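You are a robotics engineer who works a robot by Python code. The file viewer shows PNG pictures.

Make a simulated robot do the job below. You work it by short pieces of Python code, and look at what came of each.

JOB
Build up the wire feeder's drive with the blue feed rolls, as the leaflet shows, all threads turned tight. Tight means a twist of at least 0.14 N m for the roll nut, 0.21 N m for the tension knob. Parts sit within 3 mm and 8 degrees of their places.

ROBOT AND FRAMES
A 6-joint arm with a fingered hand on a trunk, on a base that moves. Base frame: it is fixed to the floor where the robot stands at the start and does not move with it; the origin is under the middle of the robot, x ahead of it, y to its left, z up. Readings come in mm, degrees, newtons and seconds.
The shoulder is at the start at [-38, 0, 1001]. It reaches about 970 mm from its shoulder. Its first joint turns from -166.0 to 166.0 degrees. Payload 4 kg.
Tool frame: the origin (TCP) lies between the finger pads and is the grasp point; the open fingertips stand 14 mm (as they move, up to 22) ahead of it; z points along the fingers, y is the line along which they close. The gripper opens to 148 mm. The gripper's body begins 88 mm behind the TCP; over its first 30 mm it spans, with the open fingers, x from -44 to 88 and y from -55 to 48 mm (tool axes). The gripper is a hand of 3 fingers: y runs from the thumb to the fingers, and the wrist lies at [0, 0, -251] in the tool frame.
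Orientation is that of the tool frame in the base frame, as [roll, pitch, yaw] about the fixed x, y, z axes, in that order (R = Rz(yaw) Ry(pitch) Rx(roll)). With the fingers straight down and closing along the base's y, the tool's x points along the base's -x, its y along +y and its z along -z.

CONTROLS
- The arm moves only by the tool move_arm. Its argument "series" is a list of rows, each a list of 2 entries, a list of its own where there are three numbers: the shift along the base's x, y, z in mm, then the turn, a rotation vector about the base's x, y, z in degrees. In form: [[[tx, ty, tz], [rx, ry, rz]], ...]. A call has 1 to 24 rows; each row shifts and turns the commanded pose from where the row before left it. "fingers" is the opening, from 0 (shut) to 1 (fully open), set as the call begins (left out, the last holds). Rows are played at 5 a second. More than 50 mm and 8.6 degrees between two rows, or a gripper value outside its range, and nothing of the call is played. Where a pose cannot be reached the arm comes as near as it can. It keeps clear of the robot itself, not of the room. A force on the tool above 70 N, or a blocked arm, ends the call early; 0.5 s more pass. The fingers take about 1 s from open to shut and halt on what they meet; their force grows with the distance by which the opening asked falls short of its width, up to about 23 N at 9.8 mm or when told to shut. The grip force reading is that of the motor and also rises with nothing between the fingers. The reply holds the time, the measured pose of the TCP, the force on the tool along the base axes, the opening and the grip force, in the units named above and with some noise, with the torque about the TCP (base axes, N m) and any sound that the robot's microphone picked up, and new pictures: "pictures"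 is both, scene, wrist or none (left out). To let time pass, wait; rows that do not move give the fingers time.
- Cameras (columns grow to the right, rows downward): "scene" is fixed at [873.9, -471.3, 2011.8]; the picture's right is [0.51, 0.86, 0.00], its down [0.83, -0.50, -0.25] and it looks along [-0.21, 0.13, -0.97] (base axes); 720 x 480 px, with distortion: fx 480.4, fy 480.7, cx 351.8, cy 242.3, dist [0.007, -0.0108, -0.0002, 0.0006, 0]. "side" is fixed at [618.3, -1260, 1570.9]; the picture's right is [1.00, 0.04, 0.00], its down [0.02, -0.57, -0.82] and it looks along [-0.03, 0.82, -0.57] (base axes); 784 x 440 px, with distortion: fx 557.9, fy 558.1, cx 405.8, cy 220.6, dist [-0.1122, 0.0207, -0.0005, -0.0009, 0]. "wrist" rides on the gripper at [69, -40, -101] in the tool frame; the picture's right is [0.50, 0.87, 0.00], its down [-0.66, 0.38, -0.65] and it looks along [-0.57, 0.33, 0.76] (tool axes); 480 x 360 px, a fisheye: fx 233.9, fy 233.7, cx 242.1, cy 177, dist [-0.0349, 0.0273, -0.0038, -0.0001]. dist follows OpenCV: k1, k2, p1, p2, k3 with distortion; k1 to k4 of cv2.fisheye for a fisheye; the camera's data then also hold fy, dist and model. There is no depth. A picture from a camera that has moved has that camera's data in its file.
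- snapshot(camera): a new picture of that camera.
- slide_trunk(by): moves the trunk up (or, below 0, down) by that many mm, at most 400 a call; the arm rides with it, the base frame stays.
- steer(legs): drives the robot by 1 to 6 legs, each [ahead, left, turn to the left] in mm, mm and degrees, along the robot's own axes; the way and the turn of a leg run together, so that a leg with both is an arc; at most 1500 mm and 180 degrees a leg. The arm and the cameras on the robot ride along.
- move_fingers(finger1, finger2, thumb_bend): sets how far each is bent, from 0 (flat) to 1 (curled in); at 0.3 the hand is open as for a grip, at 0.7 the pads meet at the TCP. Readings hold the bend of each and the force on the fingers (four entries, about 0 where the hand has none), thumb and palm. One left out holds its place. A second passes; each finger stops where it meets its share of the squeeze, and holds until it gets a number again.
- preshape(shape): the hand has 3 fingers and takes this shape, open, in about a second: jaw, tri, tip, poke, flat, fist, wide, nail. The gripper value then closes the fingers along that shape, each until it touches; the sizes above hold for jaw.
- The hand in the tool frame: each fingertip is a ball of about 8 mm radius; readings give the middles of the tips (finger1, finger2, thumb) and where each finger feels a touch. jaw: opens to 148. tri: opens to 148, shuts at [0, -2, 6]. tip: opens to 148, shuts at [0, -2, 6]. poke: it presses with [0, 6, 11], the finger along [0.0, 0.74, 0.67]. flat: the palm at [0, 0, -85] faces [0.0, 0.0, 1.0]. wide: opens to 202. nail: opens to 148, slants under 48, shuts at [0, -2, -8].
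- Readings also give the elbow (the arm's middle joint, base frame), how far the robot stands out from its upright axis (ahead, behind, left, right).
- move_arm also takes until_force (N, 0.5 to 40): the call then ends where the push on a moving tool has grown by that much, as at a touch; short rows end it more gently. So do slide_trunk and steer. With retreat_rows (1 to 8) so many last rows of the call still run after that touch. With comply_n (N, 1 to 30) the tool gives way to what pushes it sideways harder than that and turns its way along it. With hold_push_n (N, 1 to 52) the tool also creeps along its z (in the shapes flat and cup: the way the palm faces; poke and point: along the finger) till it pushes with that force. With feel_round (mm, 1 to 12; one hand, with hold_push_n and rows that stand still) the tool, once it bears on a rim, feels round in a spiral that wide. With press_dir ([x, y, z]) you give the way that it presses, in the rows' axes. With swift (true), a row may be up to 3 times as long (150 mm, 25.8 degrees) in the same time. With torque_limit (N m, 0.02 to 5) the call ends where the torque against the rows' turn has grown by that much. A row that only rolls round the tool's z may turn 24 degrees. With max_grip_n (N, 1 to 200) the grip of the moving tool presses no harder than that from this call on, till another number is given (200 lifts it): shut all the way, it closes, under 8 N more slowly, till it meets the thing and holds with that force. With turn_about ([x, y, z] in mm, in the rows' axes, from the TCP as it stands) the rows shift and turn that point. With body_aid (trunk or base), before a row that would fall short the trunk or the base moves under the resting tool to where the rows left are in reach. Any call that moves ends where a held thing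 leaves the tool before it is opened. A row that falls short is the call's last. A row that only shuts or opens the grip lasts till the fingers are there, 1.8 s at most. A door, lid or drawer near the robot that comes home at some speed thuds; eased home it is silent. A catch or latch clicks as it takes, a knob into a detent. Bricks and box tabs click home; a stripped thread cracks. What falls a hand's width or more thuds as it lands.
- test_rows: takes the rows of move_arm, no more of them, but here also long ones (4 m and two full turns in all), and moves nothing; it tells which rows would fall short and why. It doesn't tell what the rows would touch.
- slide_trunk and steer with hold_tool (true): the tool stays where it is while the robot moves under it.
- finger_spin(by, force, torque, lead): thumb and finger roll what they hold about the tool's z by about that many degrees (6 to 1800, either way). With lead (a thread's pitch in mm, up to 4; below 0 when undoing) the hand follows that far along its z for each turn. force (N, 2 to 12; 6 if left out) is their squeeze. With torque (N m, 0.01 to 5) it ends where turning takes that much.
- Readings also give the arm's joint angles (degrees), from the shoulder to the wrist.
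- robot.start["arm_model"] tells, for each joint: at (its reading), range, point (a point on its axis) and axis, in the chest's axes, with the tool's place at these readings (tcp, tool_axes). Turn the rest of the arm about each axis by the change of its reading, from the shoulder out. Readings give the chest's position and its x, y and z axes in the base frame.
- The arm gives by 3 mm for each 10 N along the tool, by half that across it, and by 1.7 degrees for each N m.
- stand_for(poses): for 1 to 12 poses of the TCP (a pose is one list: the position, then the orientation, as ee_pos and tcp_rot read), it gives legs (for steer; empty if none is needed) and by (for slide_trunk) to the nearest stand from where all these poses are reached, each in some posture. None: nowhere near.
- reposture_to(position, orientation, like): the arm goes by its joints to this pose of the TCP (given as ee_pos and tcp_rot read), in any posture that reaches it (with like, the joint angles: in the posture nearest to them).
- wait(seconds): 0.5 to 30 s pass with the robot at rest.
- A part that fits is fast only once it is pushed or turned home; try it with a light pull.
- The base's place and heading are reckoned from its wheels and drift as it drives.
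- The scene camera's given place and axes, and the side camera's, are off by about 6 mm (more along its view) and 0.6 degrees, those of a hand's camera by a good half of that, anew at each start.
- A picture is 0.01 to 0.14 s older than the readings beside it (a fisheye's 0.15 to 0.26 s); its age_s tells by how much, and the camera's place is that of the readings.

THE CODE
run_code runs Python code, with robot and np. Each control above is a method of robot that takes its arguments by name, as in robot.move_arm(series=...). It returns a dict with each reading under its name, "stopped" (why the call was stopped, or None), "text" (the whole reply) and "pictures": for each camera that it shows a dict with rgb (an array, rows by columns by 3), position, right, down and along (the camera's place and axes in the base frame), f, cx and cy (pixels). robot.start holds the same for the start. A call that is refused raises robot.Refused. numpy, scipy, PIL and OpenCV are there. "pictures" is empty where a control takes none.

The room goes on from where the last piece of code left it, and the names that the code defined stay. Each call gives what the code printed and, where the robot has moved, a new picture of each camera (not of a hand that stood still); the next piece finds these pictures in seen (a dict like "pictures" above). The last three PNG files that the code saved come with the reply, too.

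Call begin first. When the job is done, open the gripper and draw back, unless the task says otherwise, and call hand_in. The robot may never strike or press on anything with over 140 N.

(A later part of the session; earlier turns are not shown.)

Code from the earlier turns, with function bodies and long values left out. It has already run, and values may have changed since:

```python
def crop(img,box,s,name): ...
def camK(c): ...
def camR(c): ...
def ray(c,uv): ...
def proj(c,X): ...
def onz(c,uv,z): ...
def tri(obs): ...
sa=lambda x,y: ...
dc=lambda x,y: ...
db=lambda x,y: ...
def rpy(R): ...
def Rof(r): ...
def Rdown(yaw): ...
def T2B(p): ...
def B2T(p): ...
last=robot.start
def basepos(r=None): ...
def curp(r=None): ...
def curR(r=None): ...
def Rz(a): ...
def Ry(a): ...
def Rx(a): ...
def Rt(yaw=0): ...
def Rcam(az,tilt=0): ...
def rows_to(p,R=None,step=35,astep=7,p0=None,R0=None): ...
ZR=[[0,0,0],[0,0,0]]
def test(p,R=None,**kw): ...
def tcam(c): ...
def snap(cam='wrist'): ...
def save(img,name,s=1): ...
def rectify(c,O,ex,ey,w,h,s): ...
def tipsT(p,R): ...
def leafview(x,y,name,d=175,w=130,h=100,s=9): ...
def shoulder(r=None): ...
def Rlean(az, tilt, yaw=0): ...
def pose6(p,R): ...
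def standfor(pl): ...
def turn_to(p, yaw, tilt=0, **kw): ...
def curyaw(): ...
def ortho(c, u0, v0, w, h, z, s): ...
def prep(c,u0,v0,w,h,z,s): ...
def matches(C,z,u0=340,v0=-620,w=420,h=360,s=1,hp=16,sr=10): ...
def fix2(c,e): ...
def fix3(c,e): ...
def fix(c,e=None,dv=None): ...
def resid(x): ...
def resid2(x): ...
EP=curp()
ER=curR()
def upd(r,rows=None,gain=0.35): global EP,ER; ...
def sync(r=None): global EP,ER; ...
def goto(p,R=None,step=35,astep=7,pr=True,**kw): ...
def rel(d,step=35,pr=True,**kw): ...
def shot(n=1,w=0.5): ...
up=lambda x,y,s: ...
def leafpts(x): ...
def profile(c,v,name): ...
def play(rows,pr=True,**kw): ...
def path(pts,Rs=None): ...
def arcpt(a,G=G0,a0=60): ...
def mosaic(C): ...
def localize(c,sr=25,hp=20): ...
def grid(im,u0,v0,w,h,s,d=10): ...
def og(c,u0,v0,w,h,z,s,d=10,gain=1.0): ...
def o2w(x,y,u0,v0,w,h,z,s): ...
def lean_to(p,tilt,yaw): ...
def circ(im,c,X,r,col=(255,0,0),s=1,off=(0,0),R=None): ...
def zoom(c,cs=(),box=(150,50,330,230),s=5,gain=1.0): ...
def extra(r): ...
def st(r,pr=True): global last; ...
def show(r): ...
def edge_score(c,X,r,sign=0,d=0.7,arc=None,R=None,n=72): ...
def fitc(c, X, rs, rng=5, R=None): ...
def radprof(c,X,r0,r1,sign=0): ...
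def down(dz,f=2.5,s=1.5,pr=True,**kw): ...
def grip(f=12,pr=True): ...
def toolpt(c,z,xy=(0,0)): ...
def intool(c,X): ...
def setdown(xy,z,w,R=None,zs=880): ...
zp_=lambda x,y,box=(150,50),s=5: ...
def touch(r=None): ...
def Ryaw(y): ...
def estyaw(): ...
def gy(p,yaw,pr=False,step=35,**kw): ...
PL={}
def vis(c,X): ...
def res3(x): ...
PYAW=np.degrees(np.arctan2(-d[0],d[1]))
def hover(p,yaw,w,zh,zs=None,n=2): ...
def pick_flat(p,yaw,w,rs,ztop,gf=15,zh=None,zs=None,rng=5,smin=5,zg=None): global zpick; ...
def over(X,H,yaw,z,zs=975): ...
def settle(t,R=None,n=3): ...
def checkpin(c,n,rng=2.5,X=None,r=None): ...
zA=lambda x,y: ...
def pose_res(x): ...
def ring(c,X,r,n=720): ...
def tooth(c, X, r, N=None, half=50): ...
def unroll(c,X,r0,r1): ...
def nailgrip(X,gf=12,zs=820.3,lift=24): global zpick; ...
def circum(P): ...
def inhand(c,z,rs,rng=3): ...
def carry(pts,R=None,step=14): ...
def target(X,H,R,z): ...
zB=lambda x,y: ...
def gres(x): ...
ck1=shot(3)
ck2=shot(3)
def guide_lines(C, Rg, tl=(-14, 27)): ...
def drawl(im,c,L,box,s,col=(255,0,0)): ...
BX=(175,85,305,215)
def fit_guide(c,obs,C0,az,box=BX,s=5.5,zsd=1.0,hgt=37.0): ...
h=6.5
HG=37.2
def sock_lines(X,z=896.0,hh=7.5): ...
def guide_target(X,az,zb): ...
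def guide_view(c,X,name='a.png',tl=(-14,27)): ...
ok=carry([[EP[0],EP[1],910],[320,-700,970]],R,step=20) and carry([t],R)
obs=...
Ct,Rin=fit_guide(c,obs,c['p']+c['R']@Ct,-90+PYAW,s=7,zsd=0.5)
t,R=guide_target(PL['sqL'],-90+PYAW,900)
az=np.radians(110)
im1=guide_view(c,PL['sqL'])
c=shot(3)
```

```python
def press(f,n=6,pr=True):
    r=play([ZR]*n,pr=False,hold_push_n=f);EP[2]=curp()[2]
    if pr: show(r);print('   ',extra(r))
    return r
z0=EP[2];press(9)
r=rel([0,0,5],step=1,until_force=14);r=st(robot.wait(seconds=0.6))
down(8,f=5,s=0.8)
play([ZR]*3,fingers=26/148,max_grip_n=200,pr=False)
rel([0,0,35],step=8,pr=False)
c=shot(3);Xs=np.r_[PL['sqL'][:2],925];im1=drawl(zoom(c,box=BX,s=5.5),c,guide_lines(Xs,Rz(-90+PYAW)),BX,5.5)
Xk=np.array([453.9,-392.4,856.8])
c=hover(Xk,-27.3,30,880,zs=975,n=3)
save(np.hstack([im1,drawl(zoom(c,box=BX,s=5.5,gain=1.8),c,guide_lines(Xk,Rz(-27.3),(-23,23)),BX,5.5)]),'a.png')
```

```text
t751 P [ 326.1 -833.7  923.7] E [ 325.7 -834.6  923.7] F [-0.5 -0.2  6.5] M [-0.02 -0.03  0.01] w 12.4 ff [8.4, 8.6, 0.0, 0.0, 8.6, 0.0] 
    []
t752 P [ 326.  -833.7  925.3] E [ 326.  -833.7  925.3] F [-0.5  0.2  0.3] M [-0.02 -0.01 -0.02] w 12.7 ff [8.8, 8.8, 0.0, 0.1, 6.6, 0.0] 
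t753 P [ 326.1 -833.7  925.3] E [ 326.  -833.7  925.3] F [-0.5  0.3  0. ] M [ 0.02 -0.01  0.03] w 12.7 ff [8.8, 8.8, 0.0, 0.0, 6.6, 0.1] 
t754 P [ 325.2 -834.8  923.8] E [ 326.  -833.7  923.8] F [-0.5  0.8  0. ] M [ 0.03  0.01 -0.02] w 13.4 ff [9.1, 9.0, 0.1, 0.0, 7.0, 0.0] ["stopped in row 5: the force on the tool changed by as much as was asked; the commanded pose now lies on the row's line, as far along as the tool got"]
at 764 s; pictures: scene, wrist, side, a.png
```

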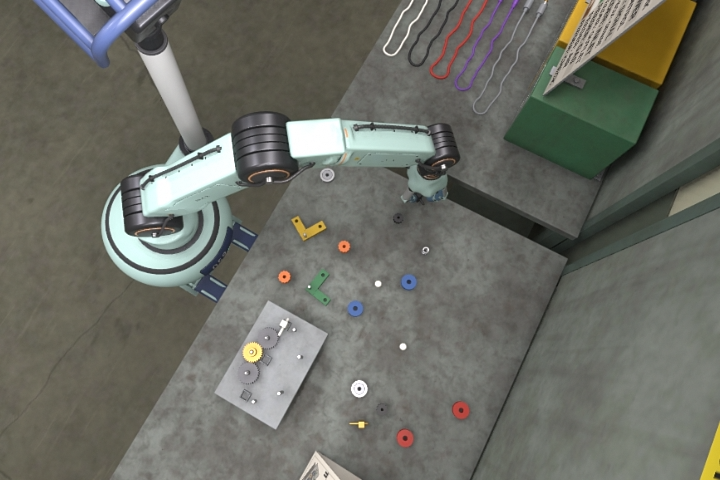

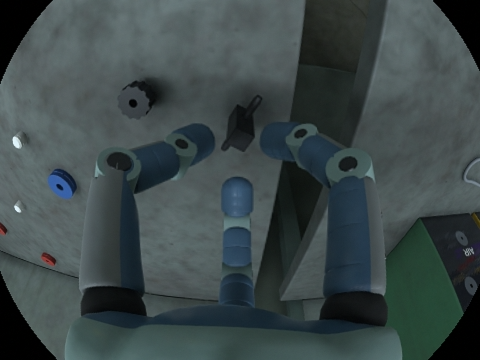

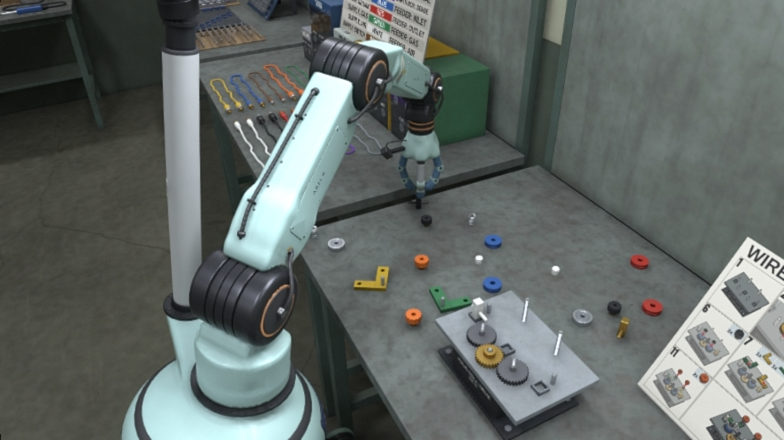

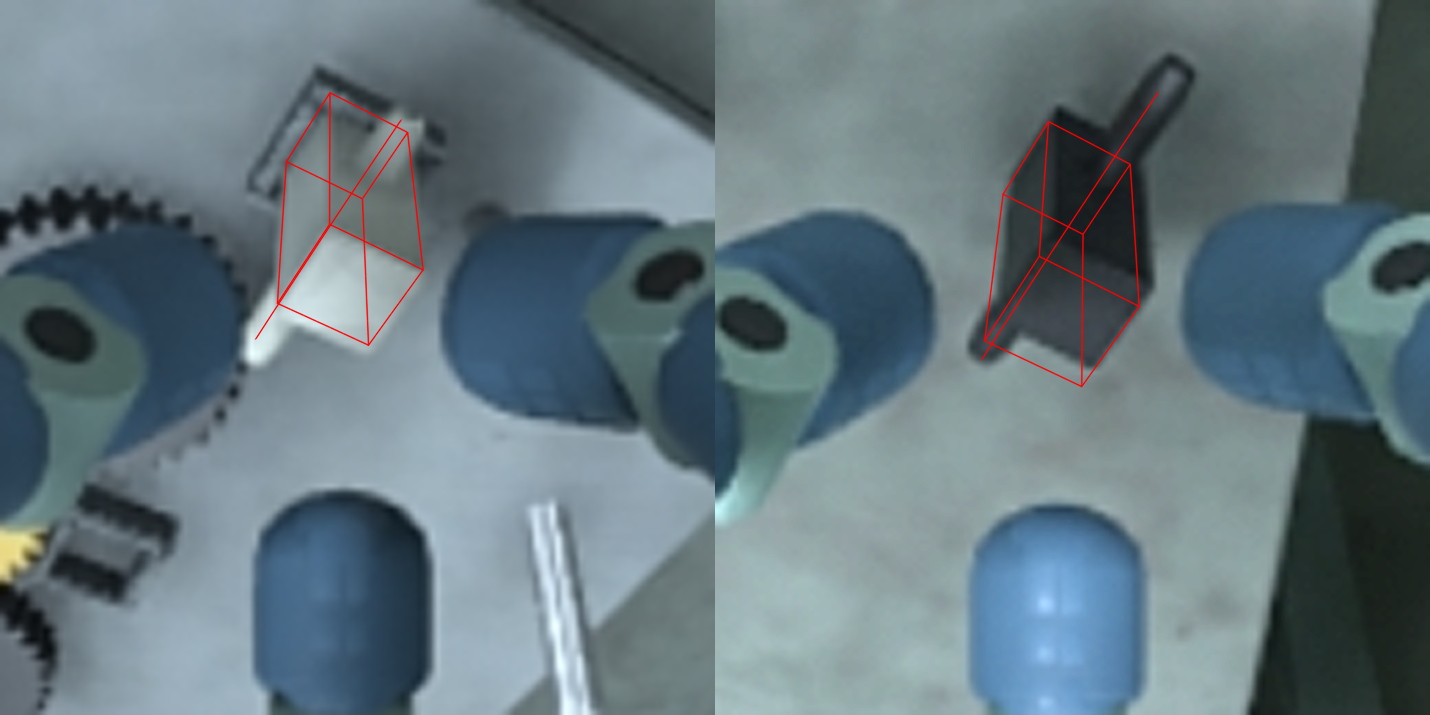

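```python
Gk=(452,-399,70,70,857,9)
uvc=zp_(359.5,301.7,BX[:2],5.5)
Xk,e=tri([(c,uvc),(ck2,proj(ck2,o2w(256,297.5,*Gk))),(ck1,proj(ck1,o2w(887-630,938-630,*Gk)))]);print(Xk,e)
Xk=onz(c,uvc,856.5);print(Xk)
goto([Xk[0],Xk[1],868],step=5,pr=False);goto([Xk[0],Xk[1],856],step=4,until_force=3)
grip(10);r=st(robot.wait(seconds=0.5),False);print(touch());zpick=EP[2]
rel([0,0,20],step=5,pr=False)
Ct=np.array([0,2.2,zpick-856.7]);Rin=Rt(-27.3).T@Rz(-27.3);HG=36.5
t,R=guide_target(PL['sqM'],-90+PYAW,945)
ok=carry([[EP[0],EP[1],910],[330,-700,985]],R,step=20) and carry([t],R)
if ok:
    t,R=guide_target(PL['sqM'],-90+PYAW,912);goto(t,R,step=8,pr=False);settle(t,R)
    c=shot(3);save(guide_view(c,PL['sqM'],tl=(-25,25)),'a.png');print(touch())
    save(zoom(c,box=BX,s=7,gain=2),'b.png')
```

```text
[ 452.5  -391.98  857.1 ] [1.8, 1.3, 0.6]
[ 451.12 -390.95  856.5 ]
t766 P [ 451.7 -391.3  855.6] E [ 451.3 -391.1  855.9] F [0.5 0.2 0.4] M [ 0.05 -0.02 -0.03] w 29.8 ff [0.0, 0.0, 0.0, 0.0, 0.0, 0.1] 
grip w 12.1 g 9.8 ff [8.7, 8.5, 0.1, 0.1, 8.0, 0.0] tips [[12.8, 5.9, 5.9], [-12.1, 5.6, 6.3], [-0.1, -12.7, 4.8]] F [ 0.2 -0.4  0.2]
['touch: [[7.4, 6.5, 7.1], [-7.4, 5.7, 5.7], [-0.7, -6.8, 5.4]]']
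['touch: [[6.8, 6.8, 6.5], [-6.9, 6.9, 6.2], [-0.2, -5.3, 5.1]]']
at 782 s; pictures: scene, wrist, side, a.png, b.png
```

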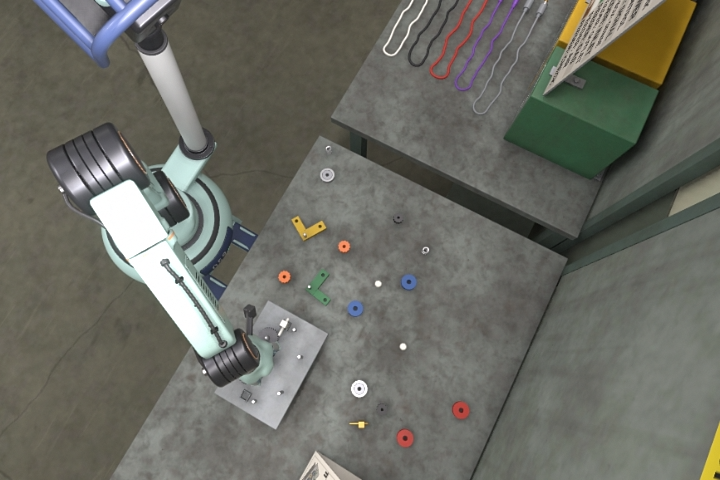

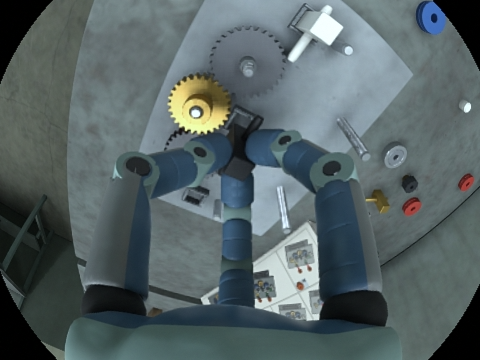

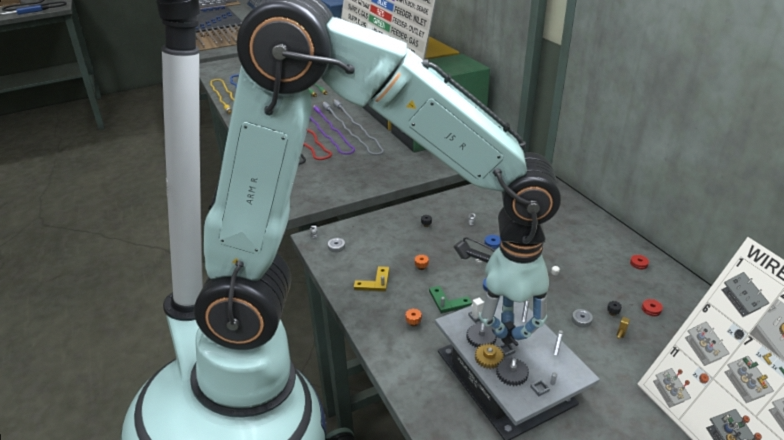

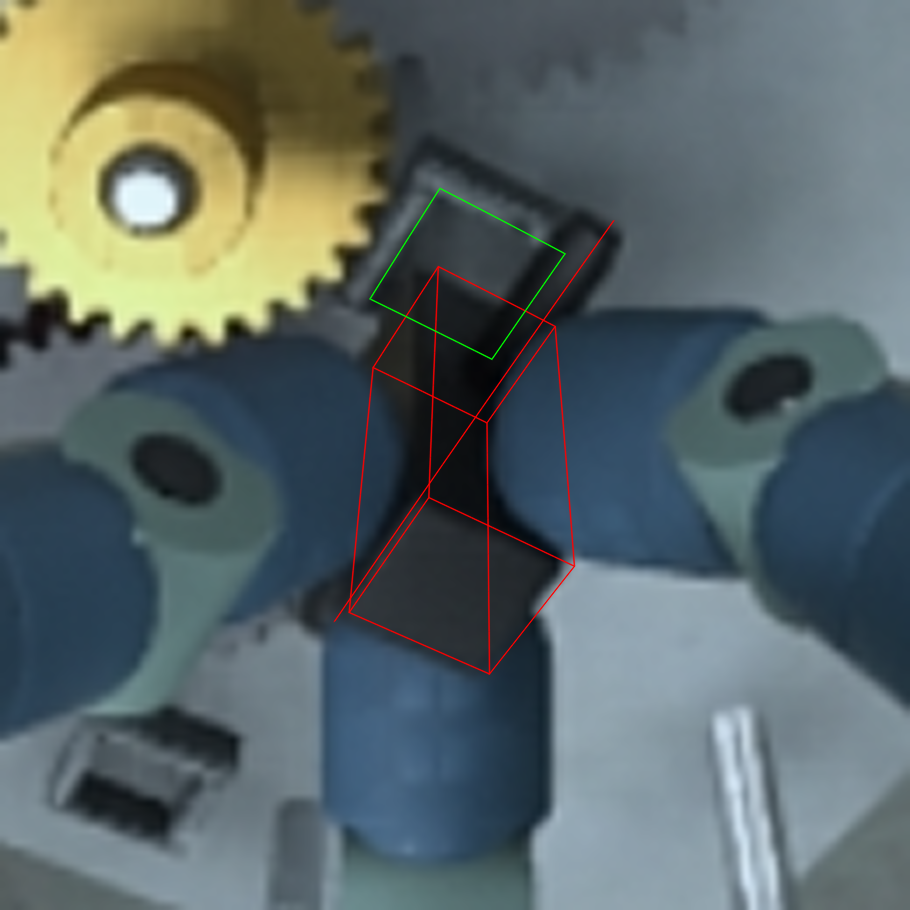

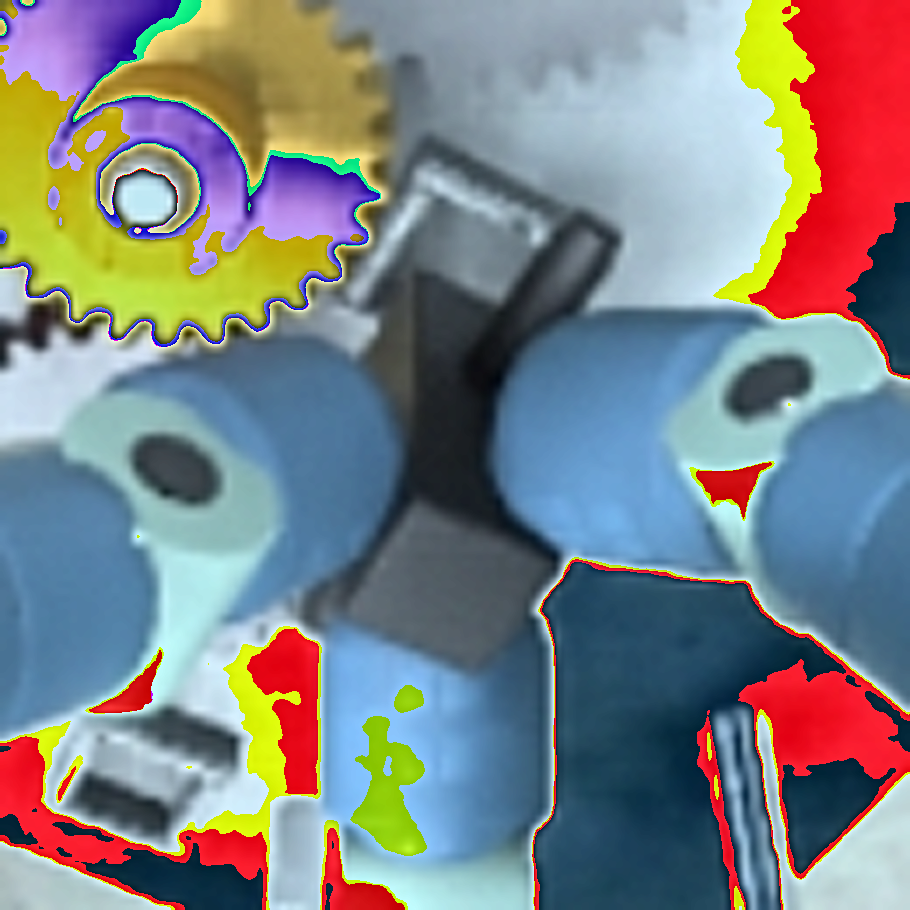

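```python
h=6.65
obs=[((-h,-h,0),(415,497)),((-h,h,0),(560,562)),((h,h,0),(477,674)),((h,-h,0),(337,617)),((-h,-h,-HG),(415,268)),((h,-h,-HG),(357,363))]
Ct,Rin=fit_guide(c,obs,c['p']+c['R']@Ct,-90+PYAW,s=7,zsd=0.1,hgt=HG)
t,R=guide_target(PL['sqM'],-90+PYAW,900);goto(t,R,step=5,pr=False);settle(t,R)
c=shot(3);im1=guide_view(c,PL['sqM'],tl=(-25,25))
r=play([[[0,0,-0.8],[0,0,0]]]*20,until_force=4,comply_n=2);print('bottom z',(EP+ER@(Ct-HG*Rin[:,2]))[2],touch())
c=shot(3);save(np.hstack([im1[:,150:-150],guide_view(c,PL['sqM'],tl=(-25,25))[:,150:-150]]),'a.png')
```

```text
fit [-0.82 -0.55 -0.01  0.84  1.61  0.94] res 2.7 top [-0.54  1.38 -0.92] bottom [-0.06  0.35 35.56]
t789 P [ 327.2 -922.5  925.6] E [ 327.4 -922.6  925.6] F [ 0.  -0.1  1.3] M [-0.05 -0.02  0.01] w 11.7 ff [9.1, 9.2, 0.0, 0.1, 7.4, 0.1] ["stopped in row 16: the force on the tool changed by as much as was asked; the commanded pose now lies on the row's line, as far along as the tool got"]
bottom z 890.0688667196704 ['touch: [[8.0, 5.8, 5.4], [-6.9, 5.7, 5.4], [0.0, -6.3, 5.5]]']
at 790 s; pictures: scene, wrist, side, a.png
```

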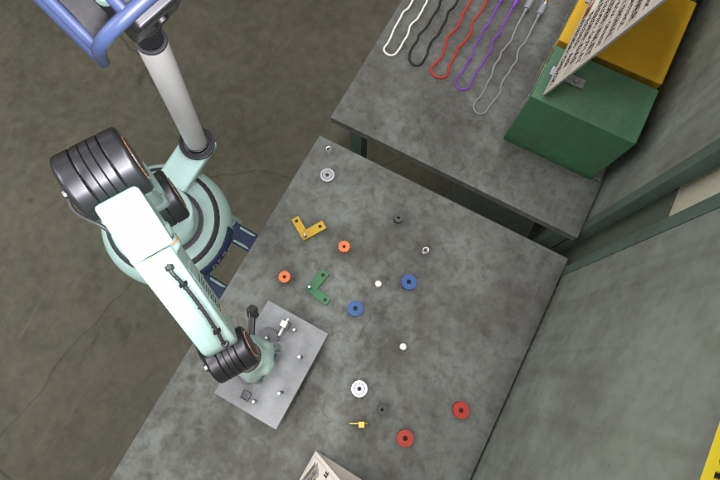

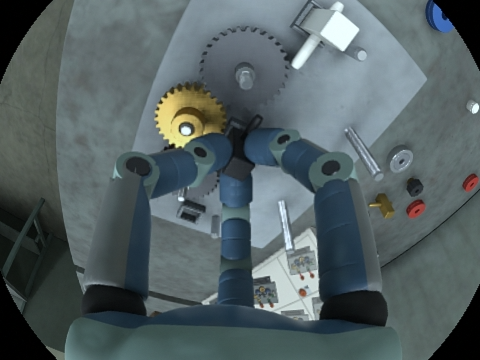

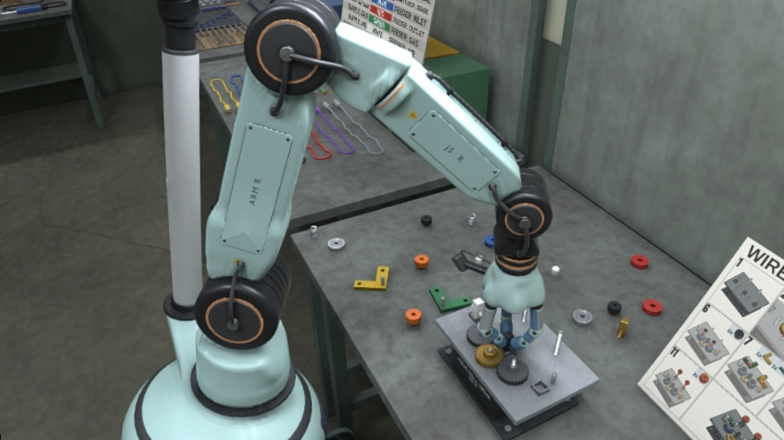

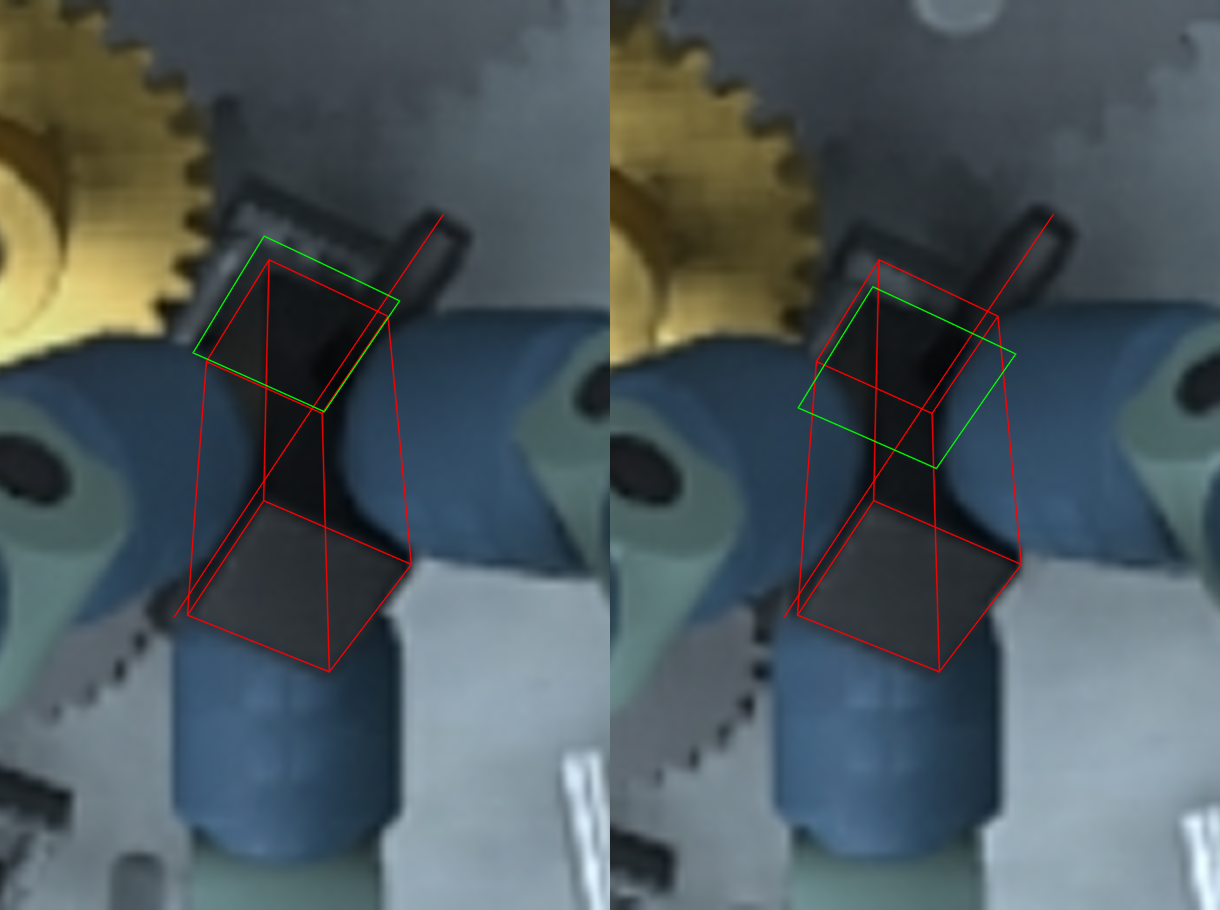

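```python
def press(f,n=6,pr=True):
    r=play([ZR]*n,pr=False,hold_push_n=f);F=r.get('mean force',r['wrist_force'])[2];EP[2]=curp()[2]-0.3*r['wrist_force'][2]
    if pr: show(r);print('   ',extra(r))
    return r
press(8);rel([0,0,2.5],step=1)
play([ZR]*3,fingers=26/148,max_grip_n=200,pr=False)
rel([0,0,35],step=8,pr=False)
c=shot(3);Xs=np.r_[PL['sqM'][:2],925];im1=drawl(zoom(c,box=BX,s=4.85,gain=1.3),c,guide_lines(Xs,Rz(-90+PYAW),(-25,25)),BX,4.85)
rel([0,0,15],pr=False)
gy([590,-930,975],-90,fingers=0.6);gy([590,-940,895],-90);cb1=shot(3)
gy([595,-940,895],-10);cb2=shot(3)
Gb=(588,-946,70,70,856.7,9)
save(np.hstack([og(k,*Gb,d=5) for k in (cb1,cb2)]),'a.png');save(im1,'b.png')
```

```text
t791 P [ 326.9 -922.9  924.3] E [ 327.4 -922.6  922.4] F [-0.4 -0.1  6.4] M [-0.01 -0.01  0.  ] w 11.7 ff [9.5, 9.6, 0.1, 0.0, 8.1, 0.0] 
    []
t792 P [ 326.9 -922.9  924.7] E [ 327.2 -922.7  924.8] F [ 0.6 -0.6  2.7] M [ 0.03 -0.02  0.02] w 11.7 ff [9.5, 9.5, 0.0, 0.1, 7.6, 0.1]
at 802 s; pictures: scene, wrist, side, a.png, b.png
```

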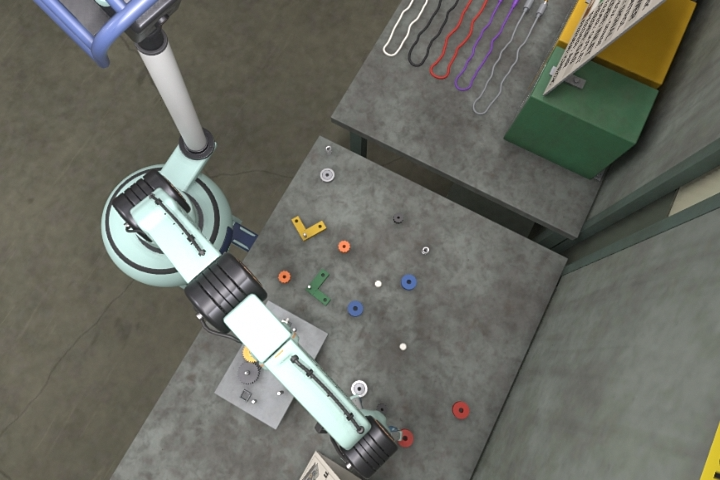

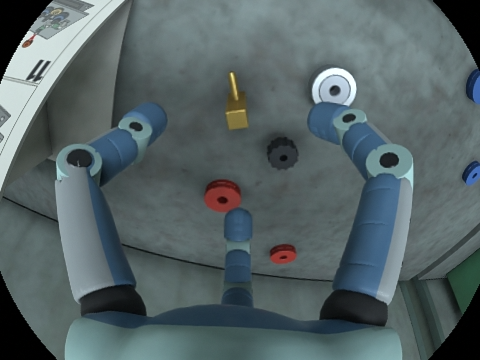

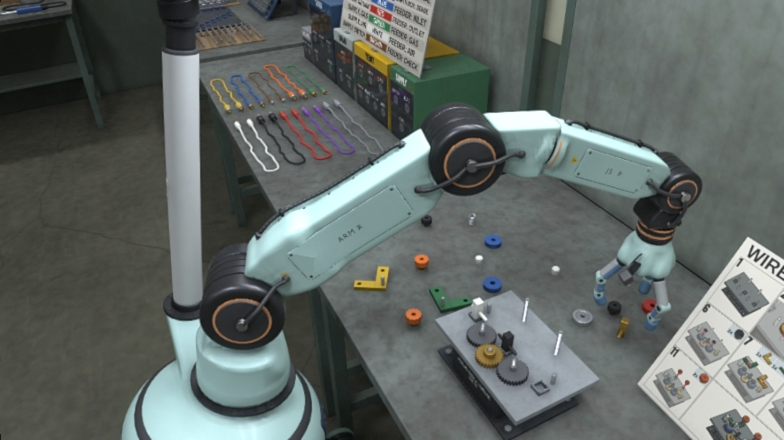

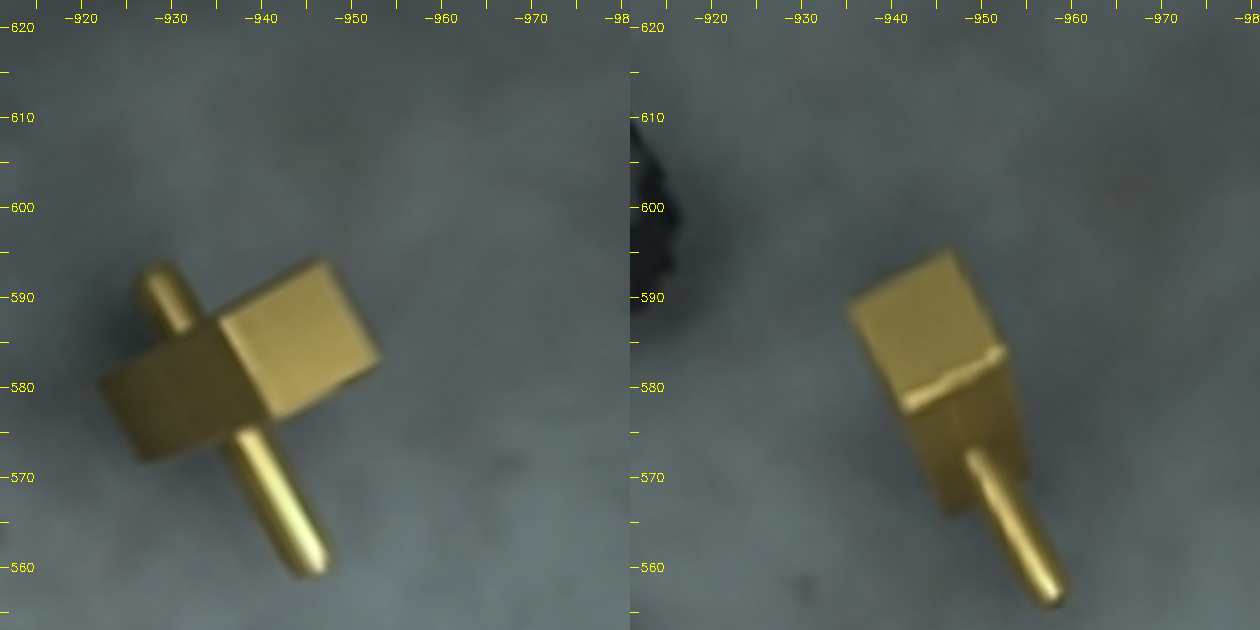

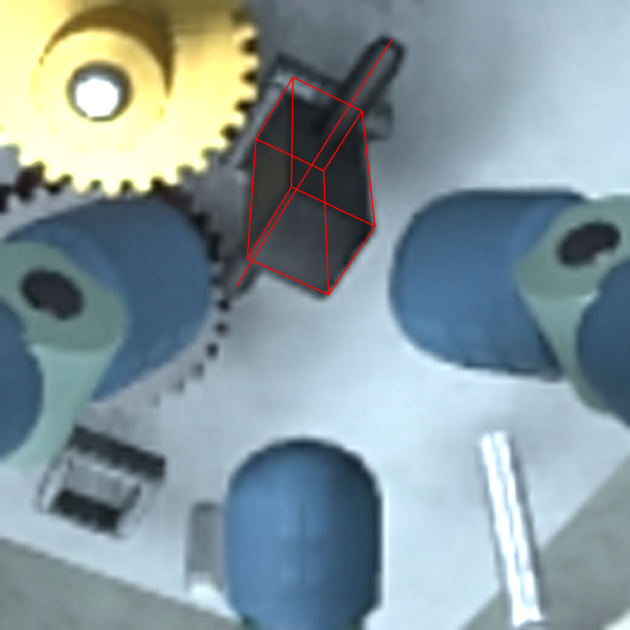

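```python
import inspect
c=shot(2);save(c['rgb'],'a.png',2)
print(c['p'],last['text'])
```

```text
[ 595.06 -939.93  894.75] t: 802.6
ee_pos: [989.9, -507.7, 894.3]
tcp_rot: [180.0, 0.0, -159.5]
wrist_force: [-0.8, 1.0, -0.3]
mean force: [-0.04, 0.42, -0.08]
ft_torque: [0.01, 0.0, 0.01]
gripper_width: 88.3
grip_force: 0.0
shape: tip
bend: [0.46, 0.46, 0.46]
finger forces: [0.0, 0.0, 0.0, 0.0, 0.0, 0.1]
fingertips: [[44.6, 25.7, 5.8], [-45.4, 26.4, 6.4], [-0.1, -51.8, 6.4]]
joint angles: [18.1, 41.1, 0.0, 58.8, 3.7, 69.9, -98.3]
elbow: [659.0, -581.4, 1229.8]
trunk travel left (down, up): [-175.0, 142.0]
robot x, y, heading: [387.3, -648.9, 31.5]
stands out: [664.0, 313.0, 353.0, 274.0]
chest position: [330.7, -682.7, 1030.7]
chest axes: [[0.8397, 0.5097, -0.1874], [-0.5189, 0.8548, 0.0], [0.1602, 0.0972, 0.9823]]
at 803 s; pictures: scene, wrist, side, a.png
```

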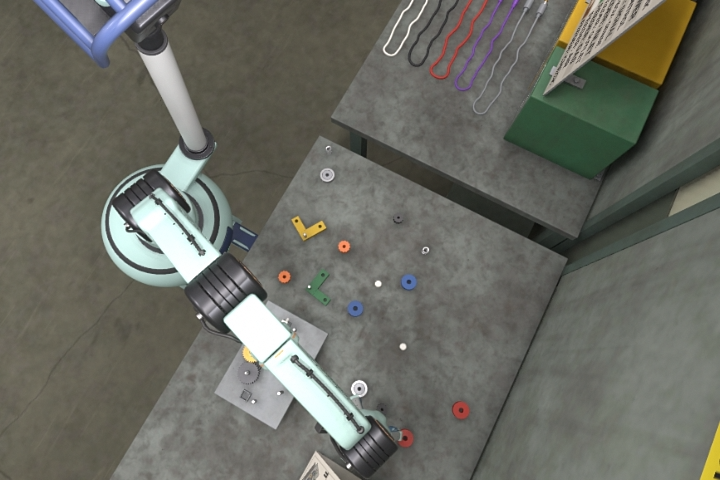

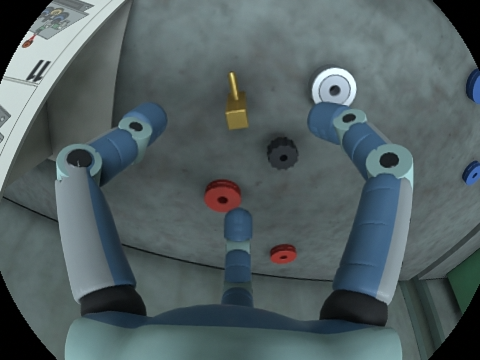

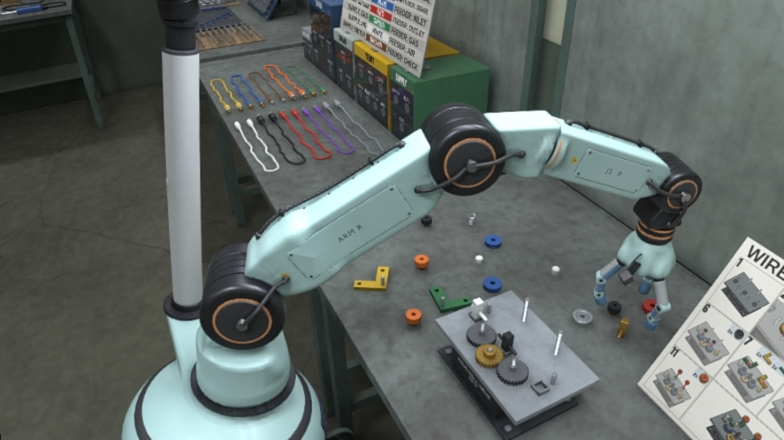

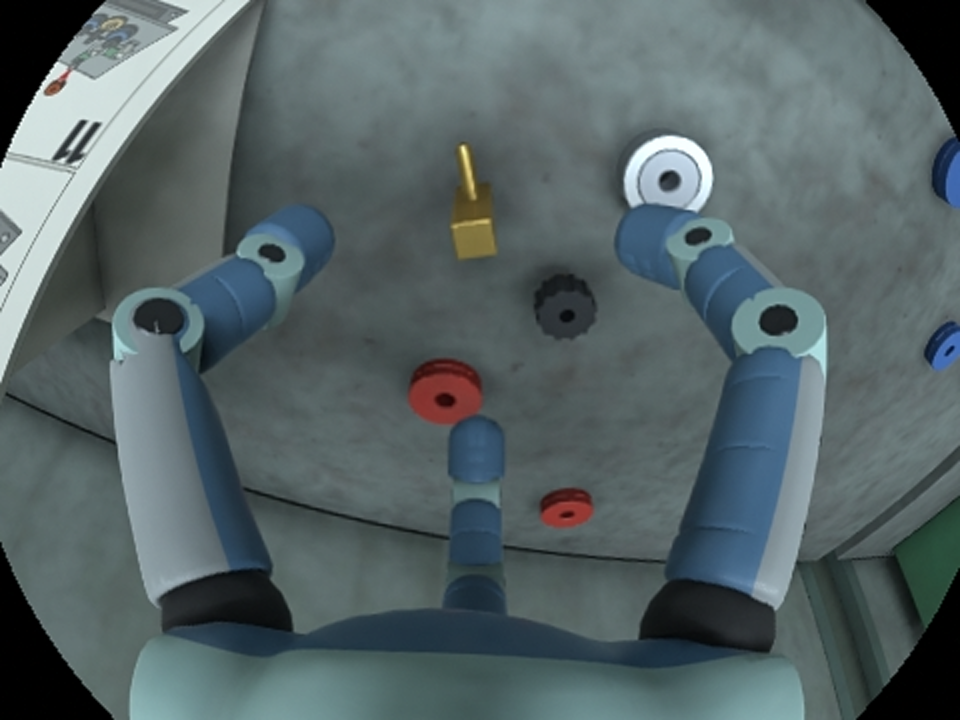

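```python
print(Gb)
c=hover([586,-944.5],29,30,880,zs=895,n=3)
print(last['joint angles'])
im=zoom(c,box=BX,s=7)
drawl(im,c,guide_lines(np.array([586,-944.5,856.6]),Rz(209)),BX,7)
save(im,'a.png');cb3=c
```

```text
(588, -946, 70, 70, 856.7, 9)
[18.6, 40.7, 0.0, 62.1, 3.9, 67.1, -137.9]
at 805 s; pictures: scene, wrist, side, a.png
```

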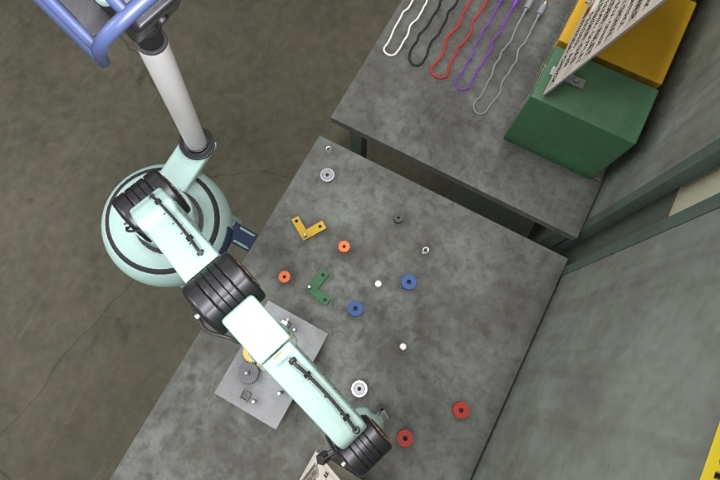

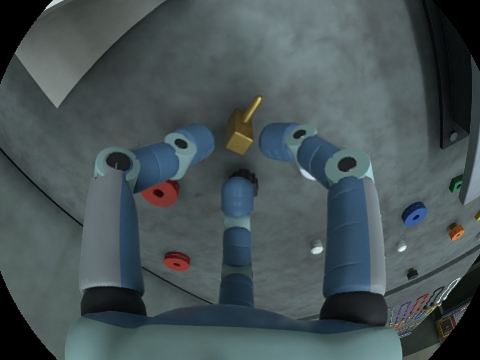

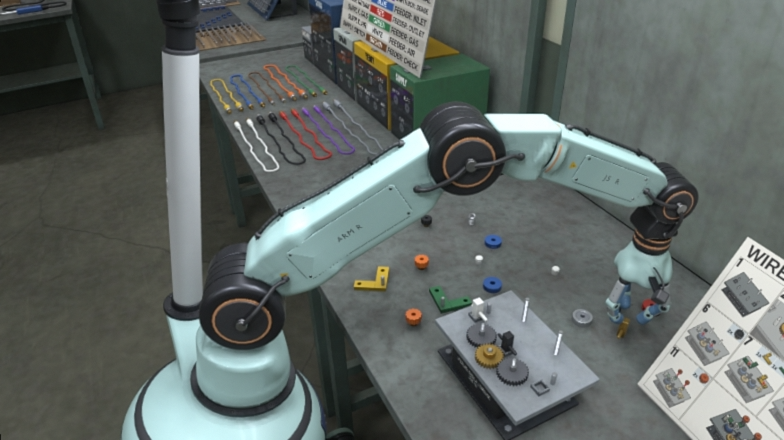

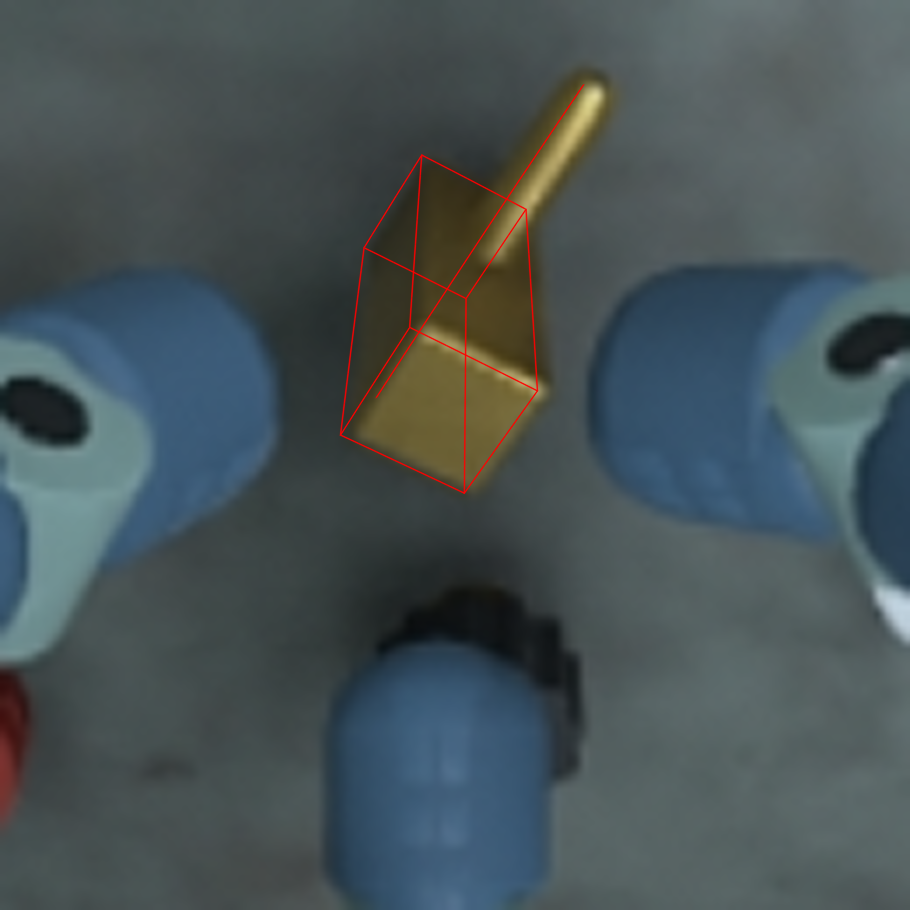

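```python
K=np.array([onz(c,zp_(x,y,BX[:2],7),856.6) for x,y in [(424,325),(551,392),(472,494),(353,433)]])
C=K.mean(0);d=(K[0]+K[1]-K[2]-K[3]);az=np.degrees(np.arctan2(d[1],d[0]))%360
d2=(K[1]+K[2]-K[0]-K[3]);az2=(np.degrees(np.arctan2(d2[1],d2[0]))+90)%360
print(K,C,az,az2,[np.linalg.norm(K[i]-K[i-1]) for i in range(4)])
goto([C[0],C[1],868],Rt(29),step=6,pr=False)
goto([C[0],C[1],856],step=3,until_force=3)
grip(10);print(touch())
rel([0,0,30],step=6)
c=shot(3);print(touch(),last['finger forces'],last['fingertips'])
Ct=np.array([0,0,-0.6]);Rin=Rt(29).T@Rz(209)
im=zoom(c,box=BX,s=7);drawl(im,c,guide_lines(c['p']+c['R']@Ct,c['R']@Rin),BX,7);save(im,'a.png')
```

```text
[[ 582.26 -952.83  856.6 ]
 [ 576.17 -941.18  856.6 ]
 [ 587.96 -935.15  856.6 ]
 [ 593.73 -946.56  856.6 ]] [ 585.03 -943.93  856.6 ] 207.8761387841211 207.22606605288593 [np.float64(13.072374530354887), np.float64(13.15289358812569), np.float64(13.252411399953969), np.float64(12.788263499426554)]
t807 P [ 584.1 -943.8  857.2] E [ 584.7 -943.9  856.4] F [-0.1 -0.1  0.1] M [0.01 0.01 0.02] w 30.2 ff [0.0, 0.1, 0.1, 0.0, 0.1, 0.1] 
grip w 12.1 g 9.5 ff [9.6, 9.6, 0.1, 0.0, 6.0, 0.1] tips [[13.3, 6.1, 5.5], [-11.9, 5.3, 5.8], [0.0, -13.7, 4.5]] F [ 0.1 -0.2 -0.1]
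['touch: [[6.5, 5.7, 6.1], [-6.0, 4.7, 5.6], [0.8, -7.2, 5.4]]']
t811 P [ 585.7 -943.3  886.7] E [ 584.9 -943.7  886.6] F [ 0.7 -1.  -0.5] M [-0.01 -0.01 -0.03] w 11.6 ff [10.1, 10.3, 0.0, 0.0, 5.6, 0.0] 
['touch: [[8.9, 6.7, 6.0], [-6.4, 5.8, 6.1], [-0.8, -5.7, 5.4]]'] [10.5, 10.8, 0.0, 0.0, 5.2, 0.1] [[13.3, 6.1, 5.5], [-13.0, 5.6, 5.8], [-0.2, -12.2, 3.9]]
at 811 s; pictures: scene, wrist, side, a.png
```

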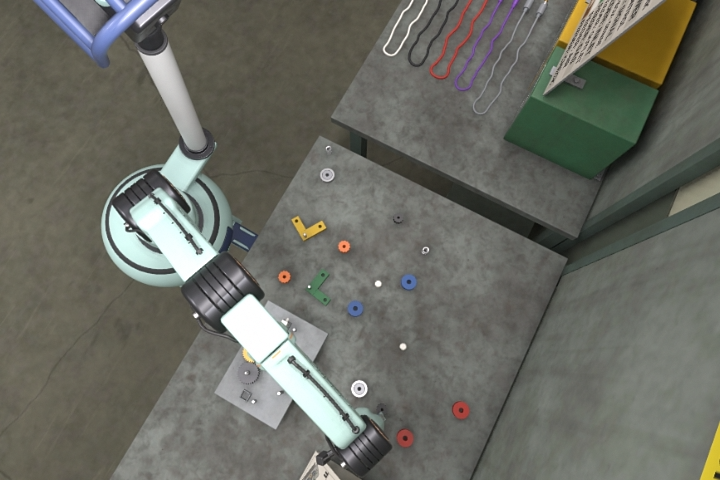

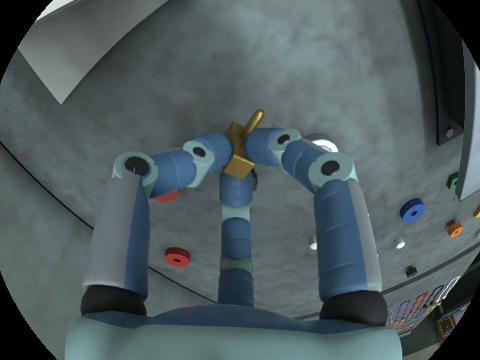

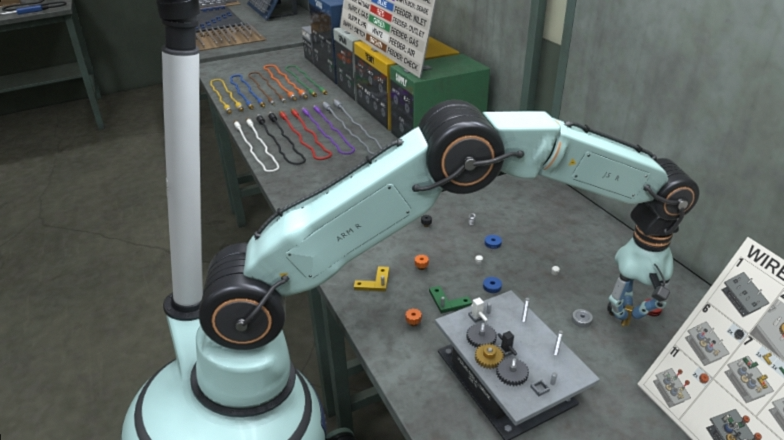

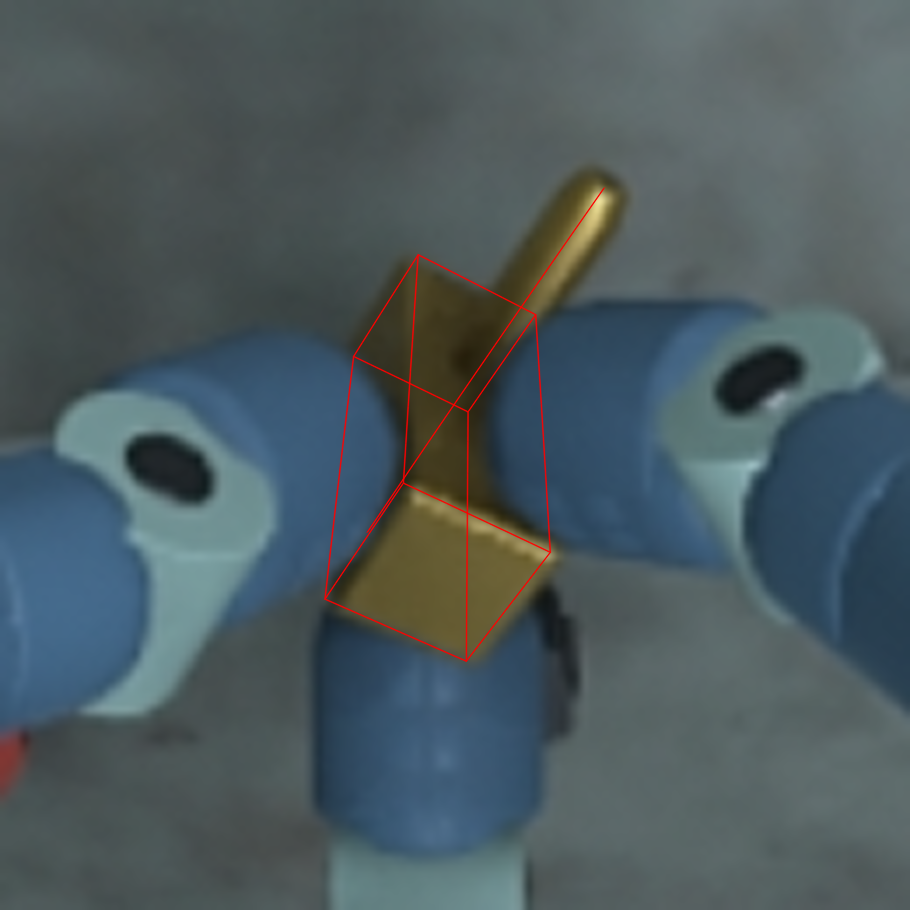

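```python
Rin=Rt(29).T@Rz(207.6);Ct=np.array([0,0.7,-0.3])
goto([EP[0],EP[1],990],step=16,pr=False)
t,R=guide_target(PL['sqR'],90+PYAW,912);print(t)
gy([470,-960,990],-30,step=18)
goto([t[0],t[1],990],R,step=16,astep=6,pr=False)
goto(t,R,step=10)
c=shot(3);print(touch(),last['finger forces'],last['fingertips'],last['joint angles'])
save(guide_view(c,PL['sqR']),'a.png')
save(zoom(c,box=BX,s=7,gain=1.5),'b.png')
```

```text
[  328.6  -1011.27   948.2 ]
t819 P [  330.  -1011.1   947.9] E [  329.1 -1011.2   948.1] F [-0.9 -0.  -0.2] M [ 0.01 -0.01  0.01] w 11.6 ff [11.5, 11.7, 0.0, 0.1, 2.6, 0.1] 
['touch: [[7.1, 6.3, 5.8], [-6.5, 6.1, 6.4], [0.2, -5.2, 5.2]]'] [11.5, 11.8, 0.0, 0.0, 2.6, 0.1] [[12.8, 7.5, 6.2], [-13.0, 5.6, 5.8], [-0.2, -12.2, 3.9]] [39.3, 8.0, 0.0, 109.8, 8.5, 54.2, -44.8]
at 820 s; pictures: scene, wrist, side, a.png, b.png
```

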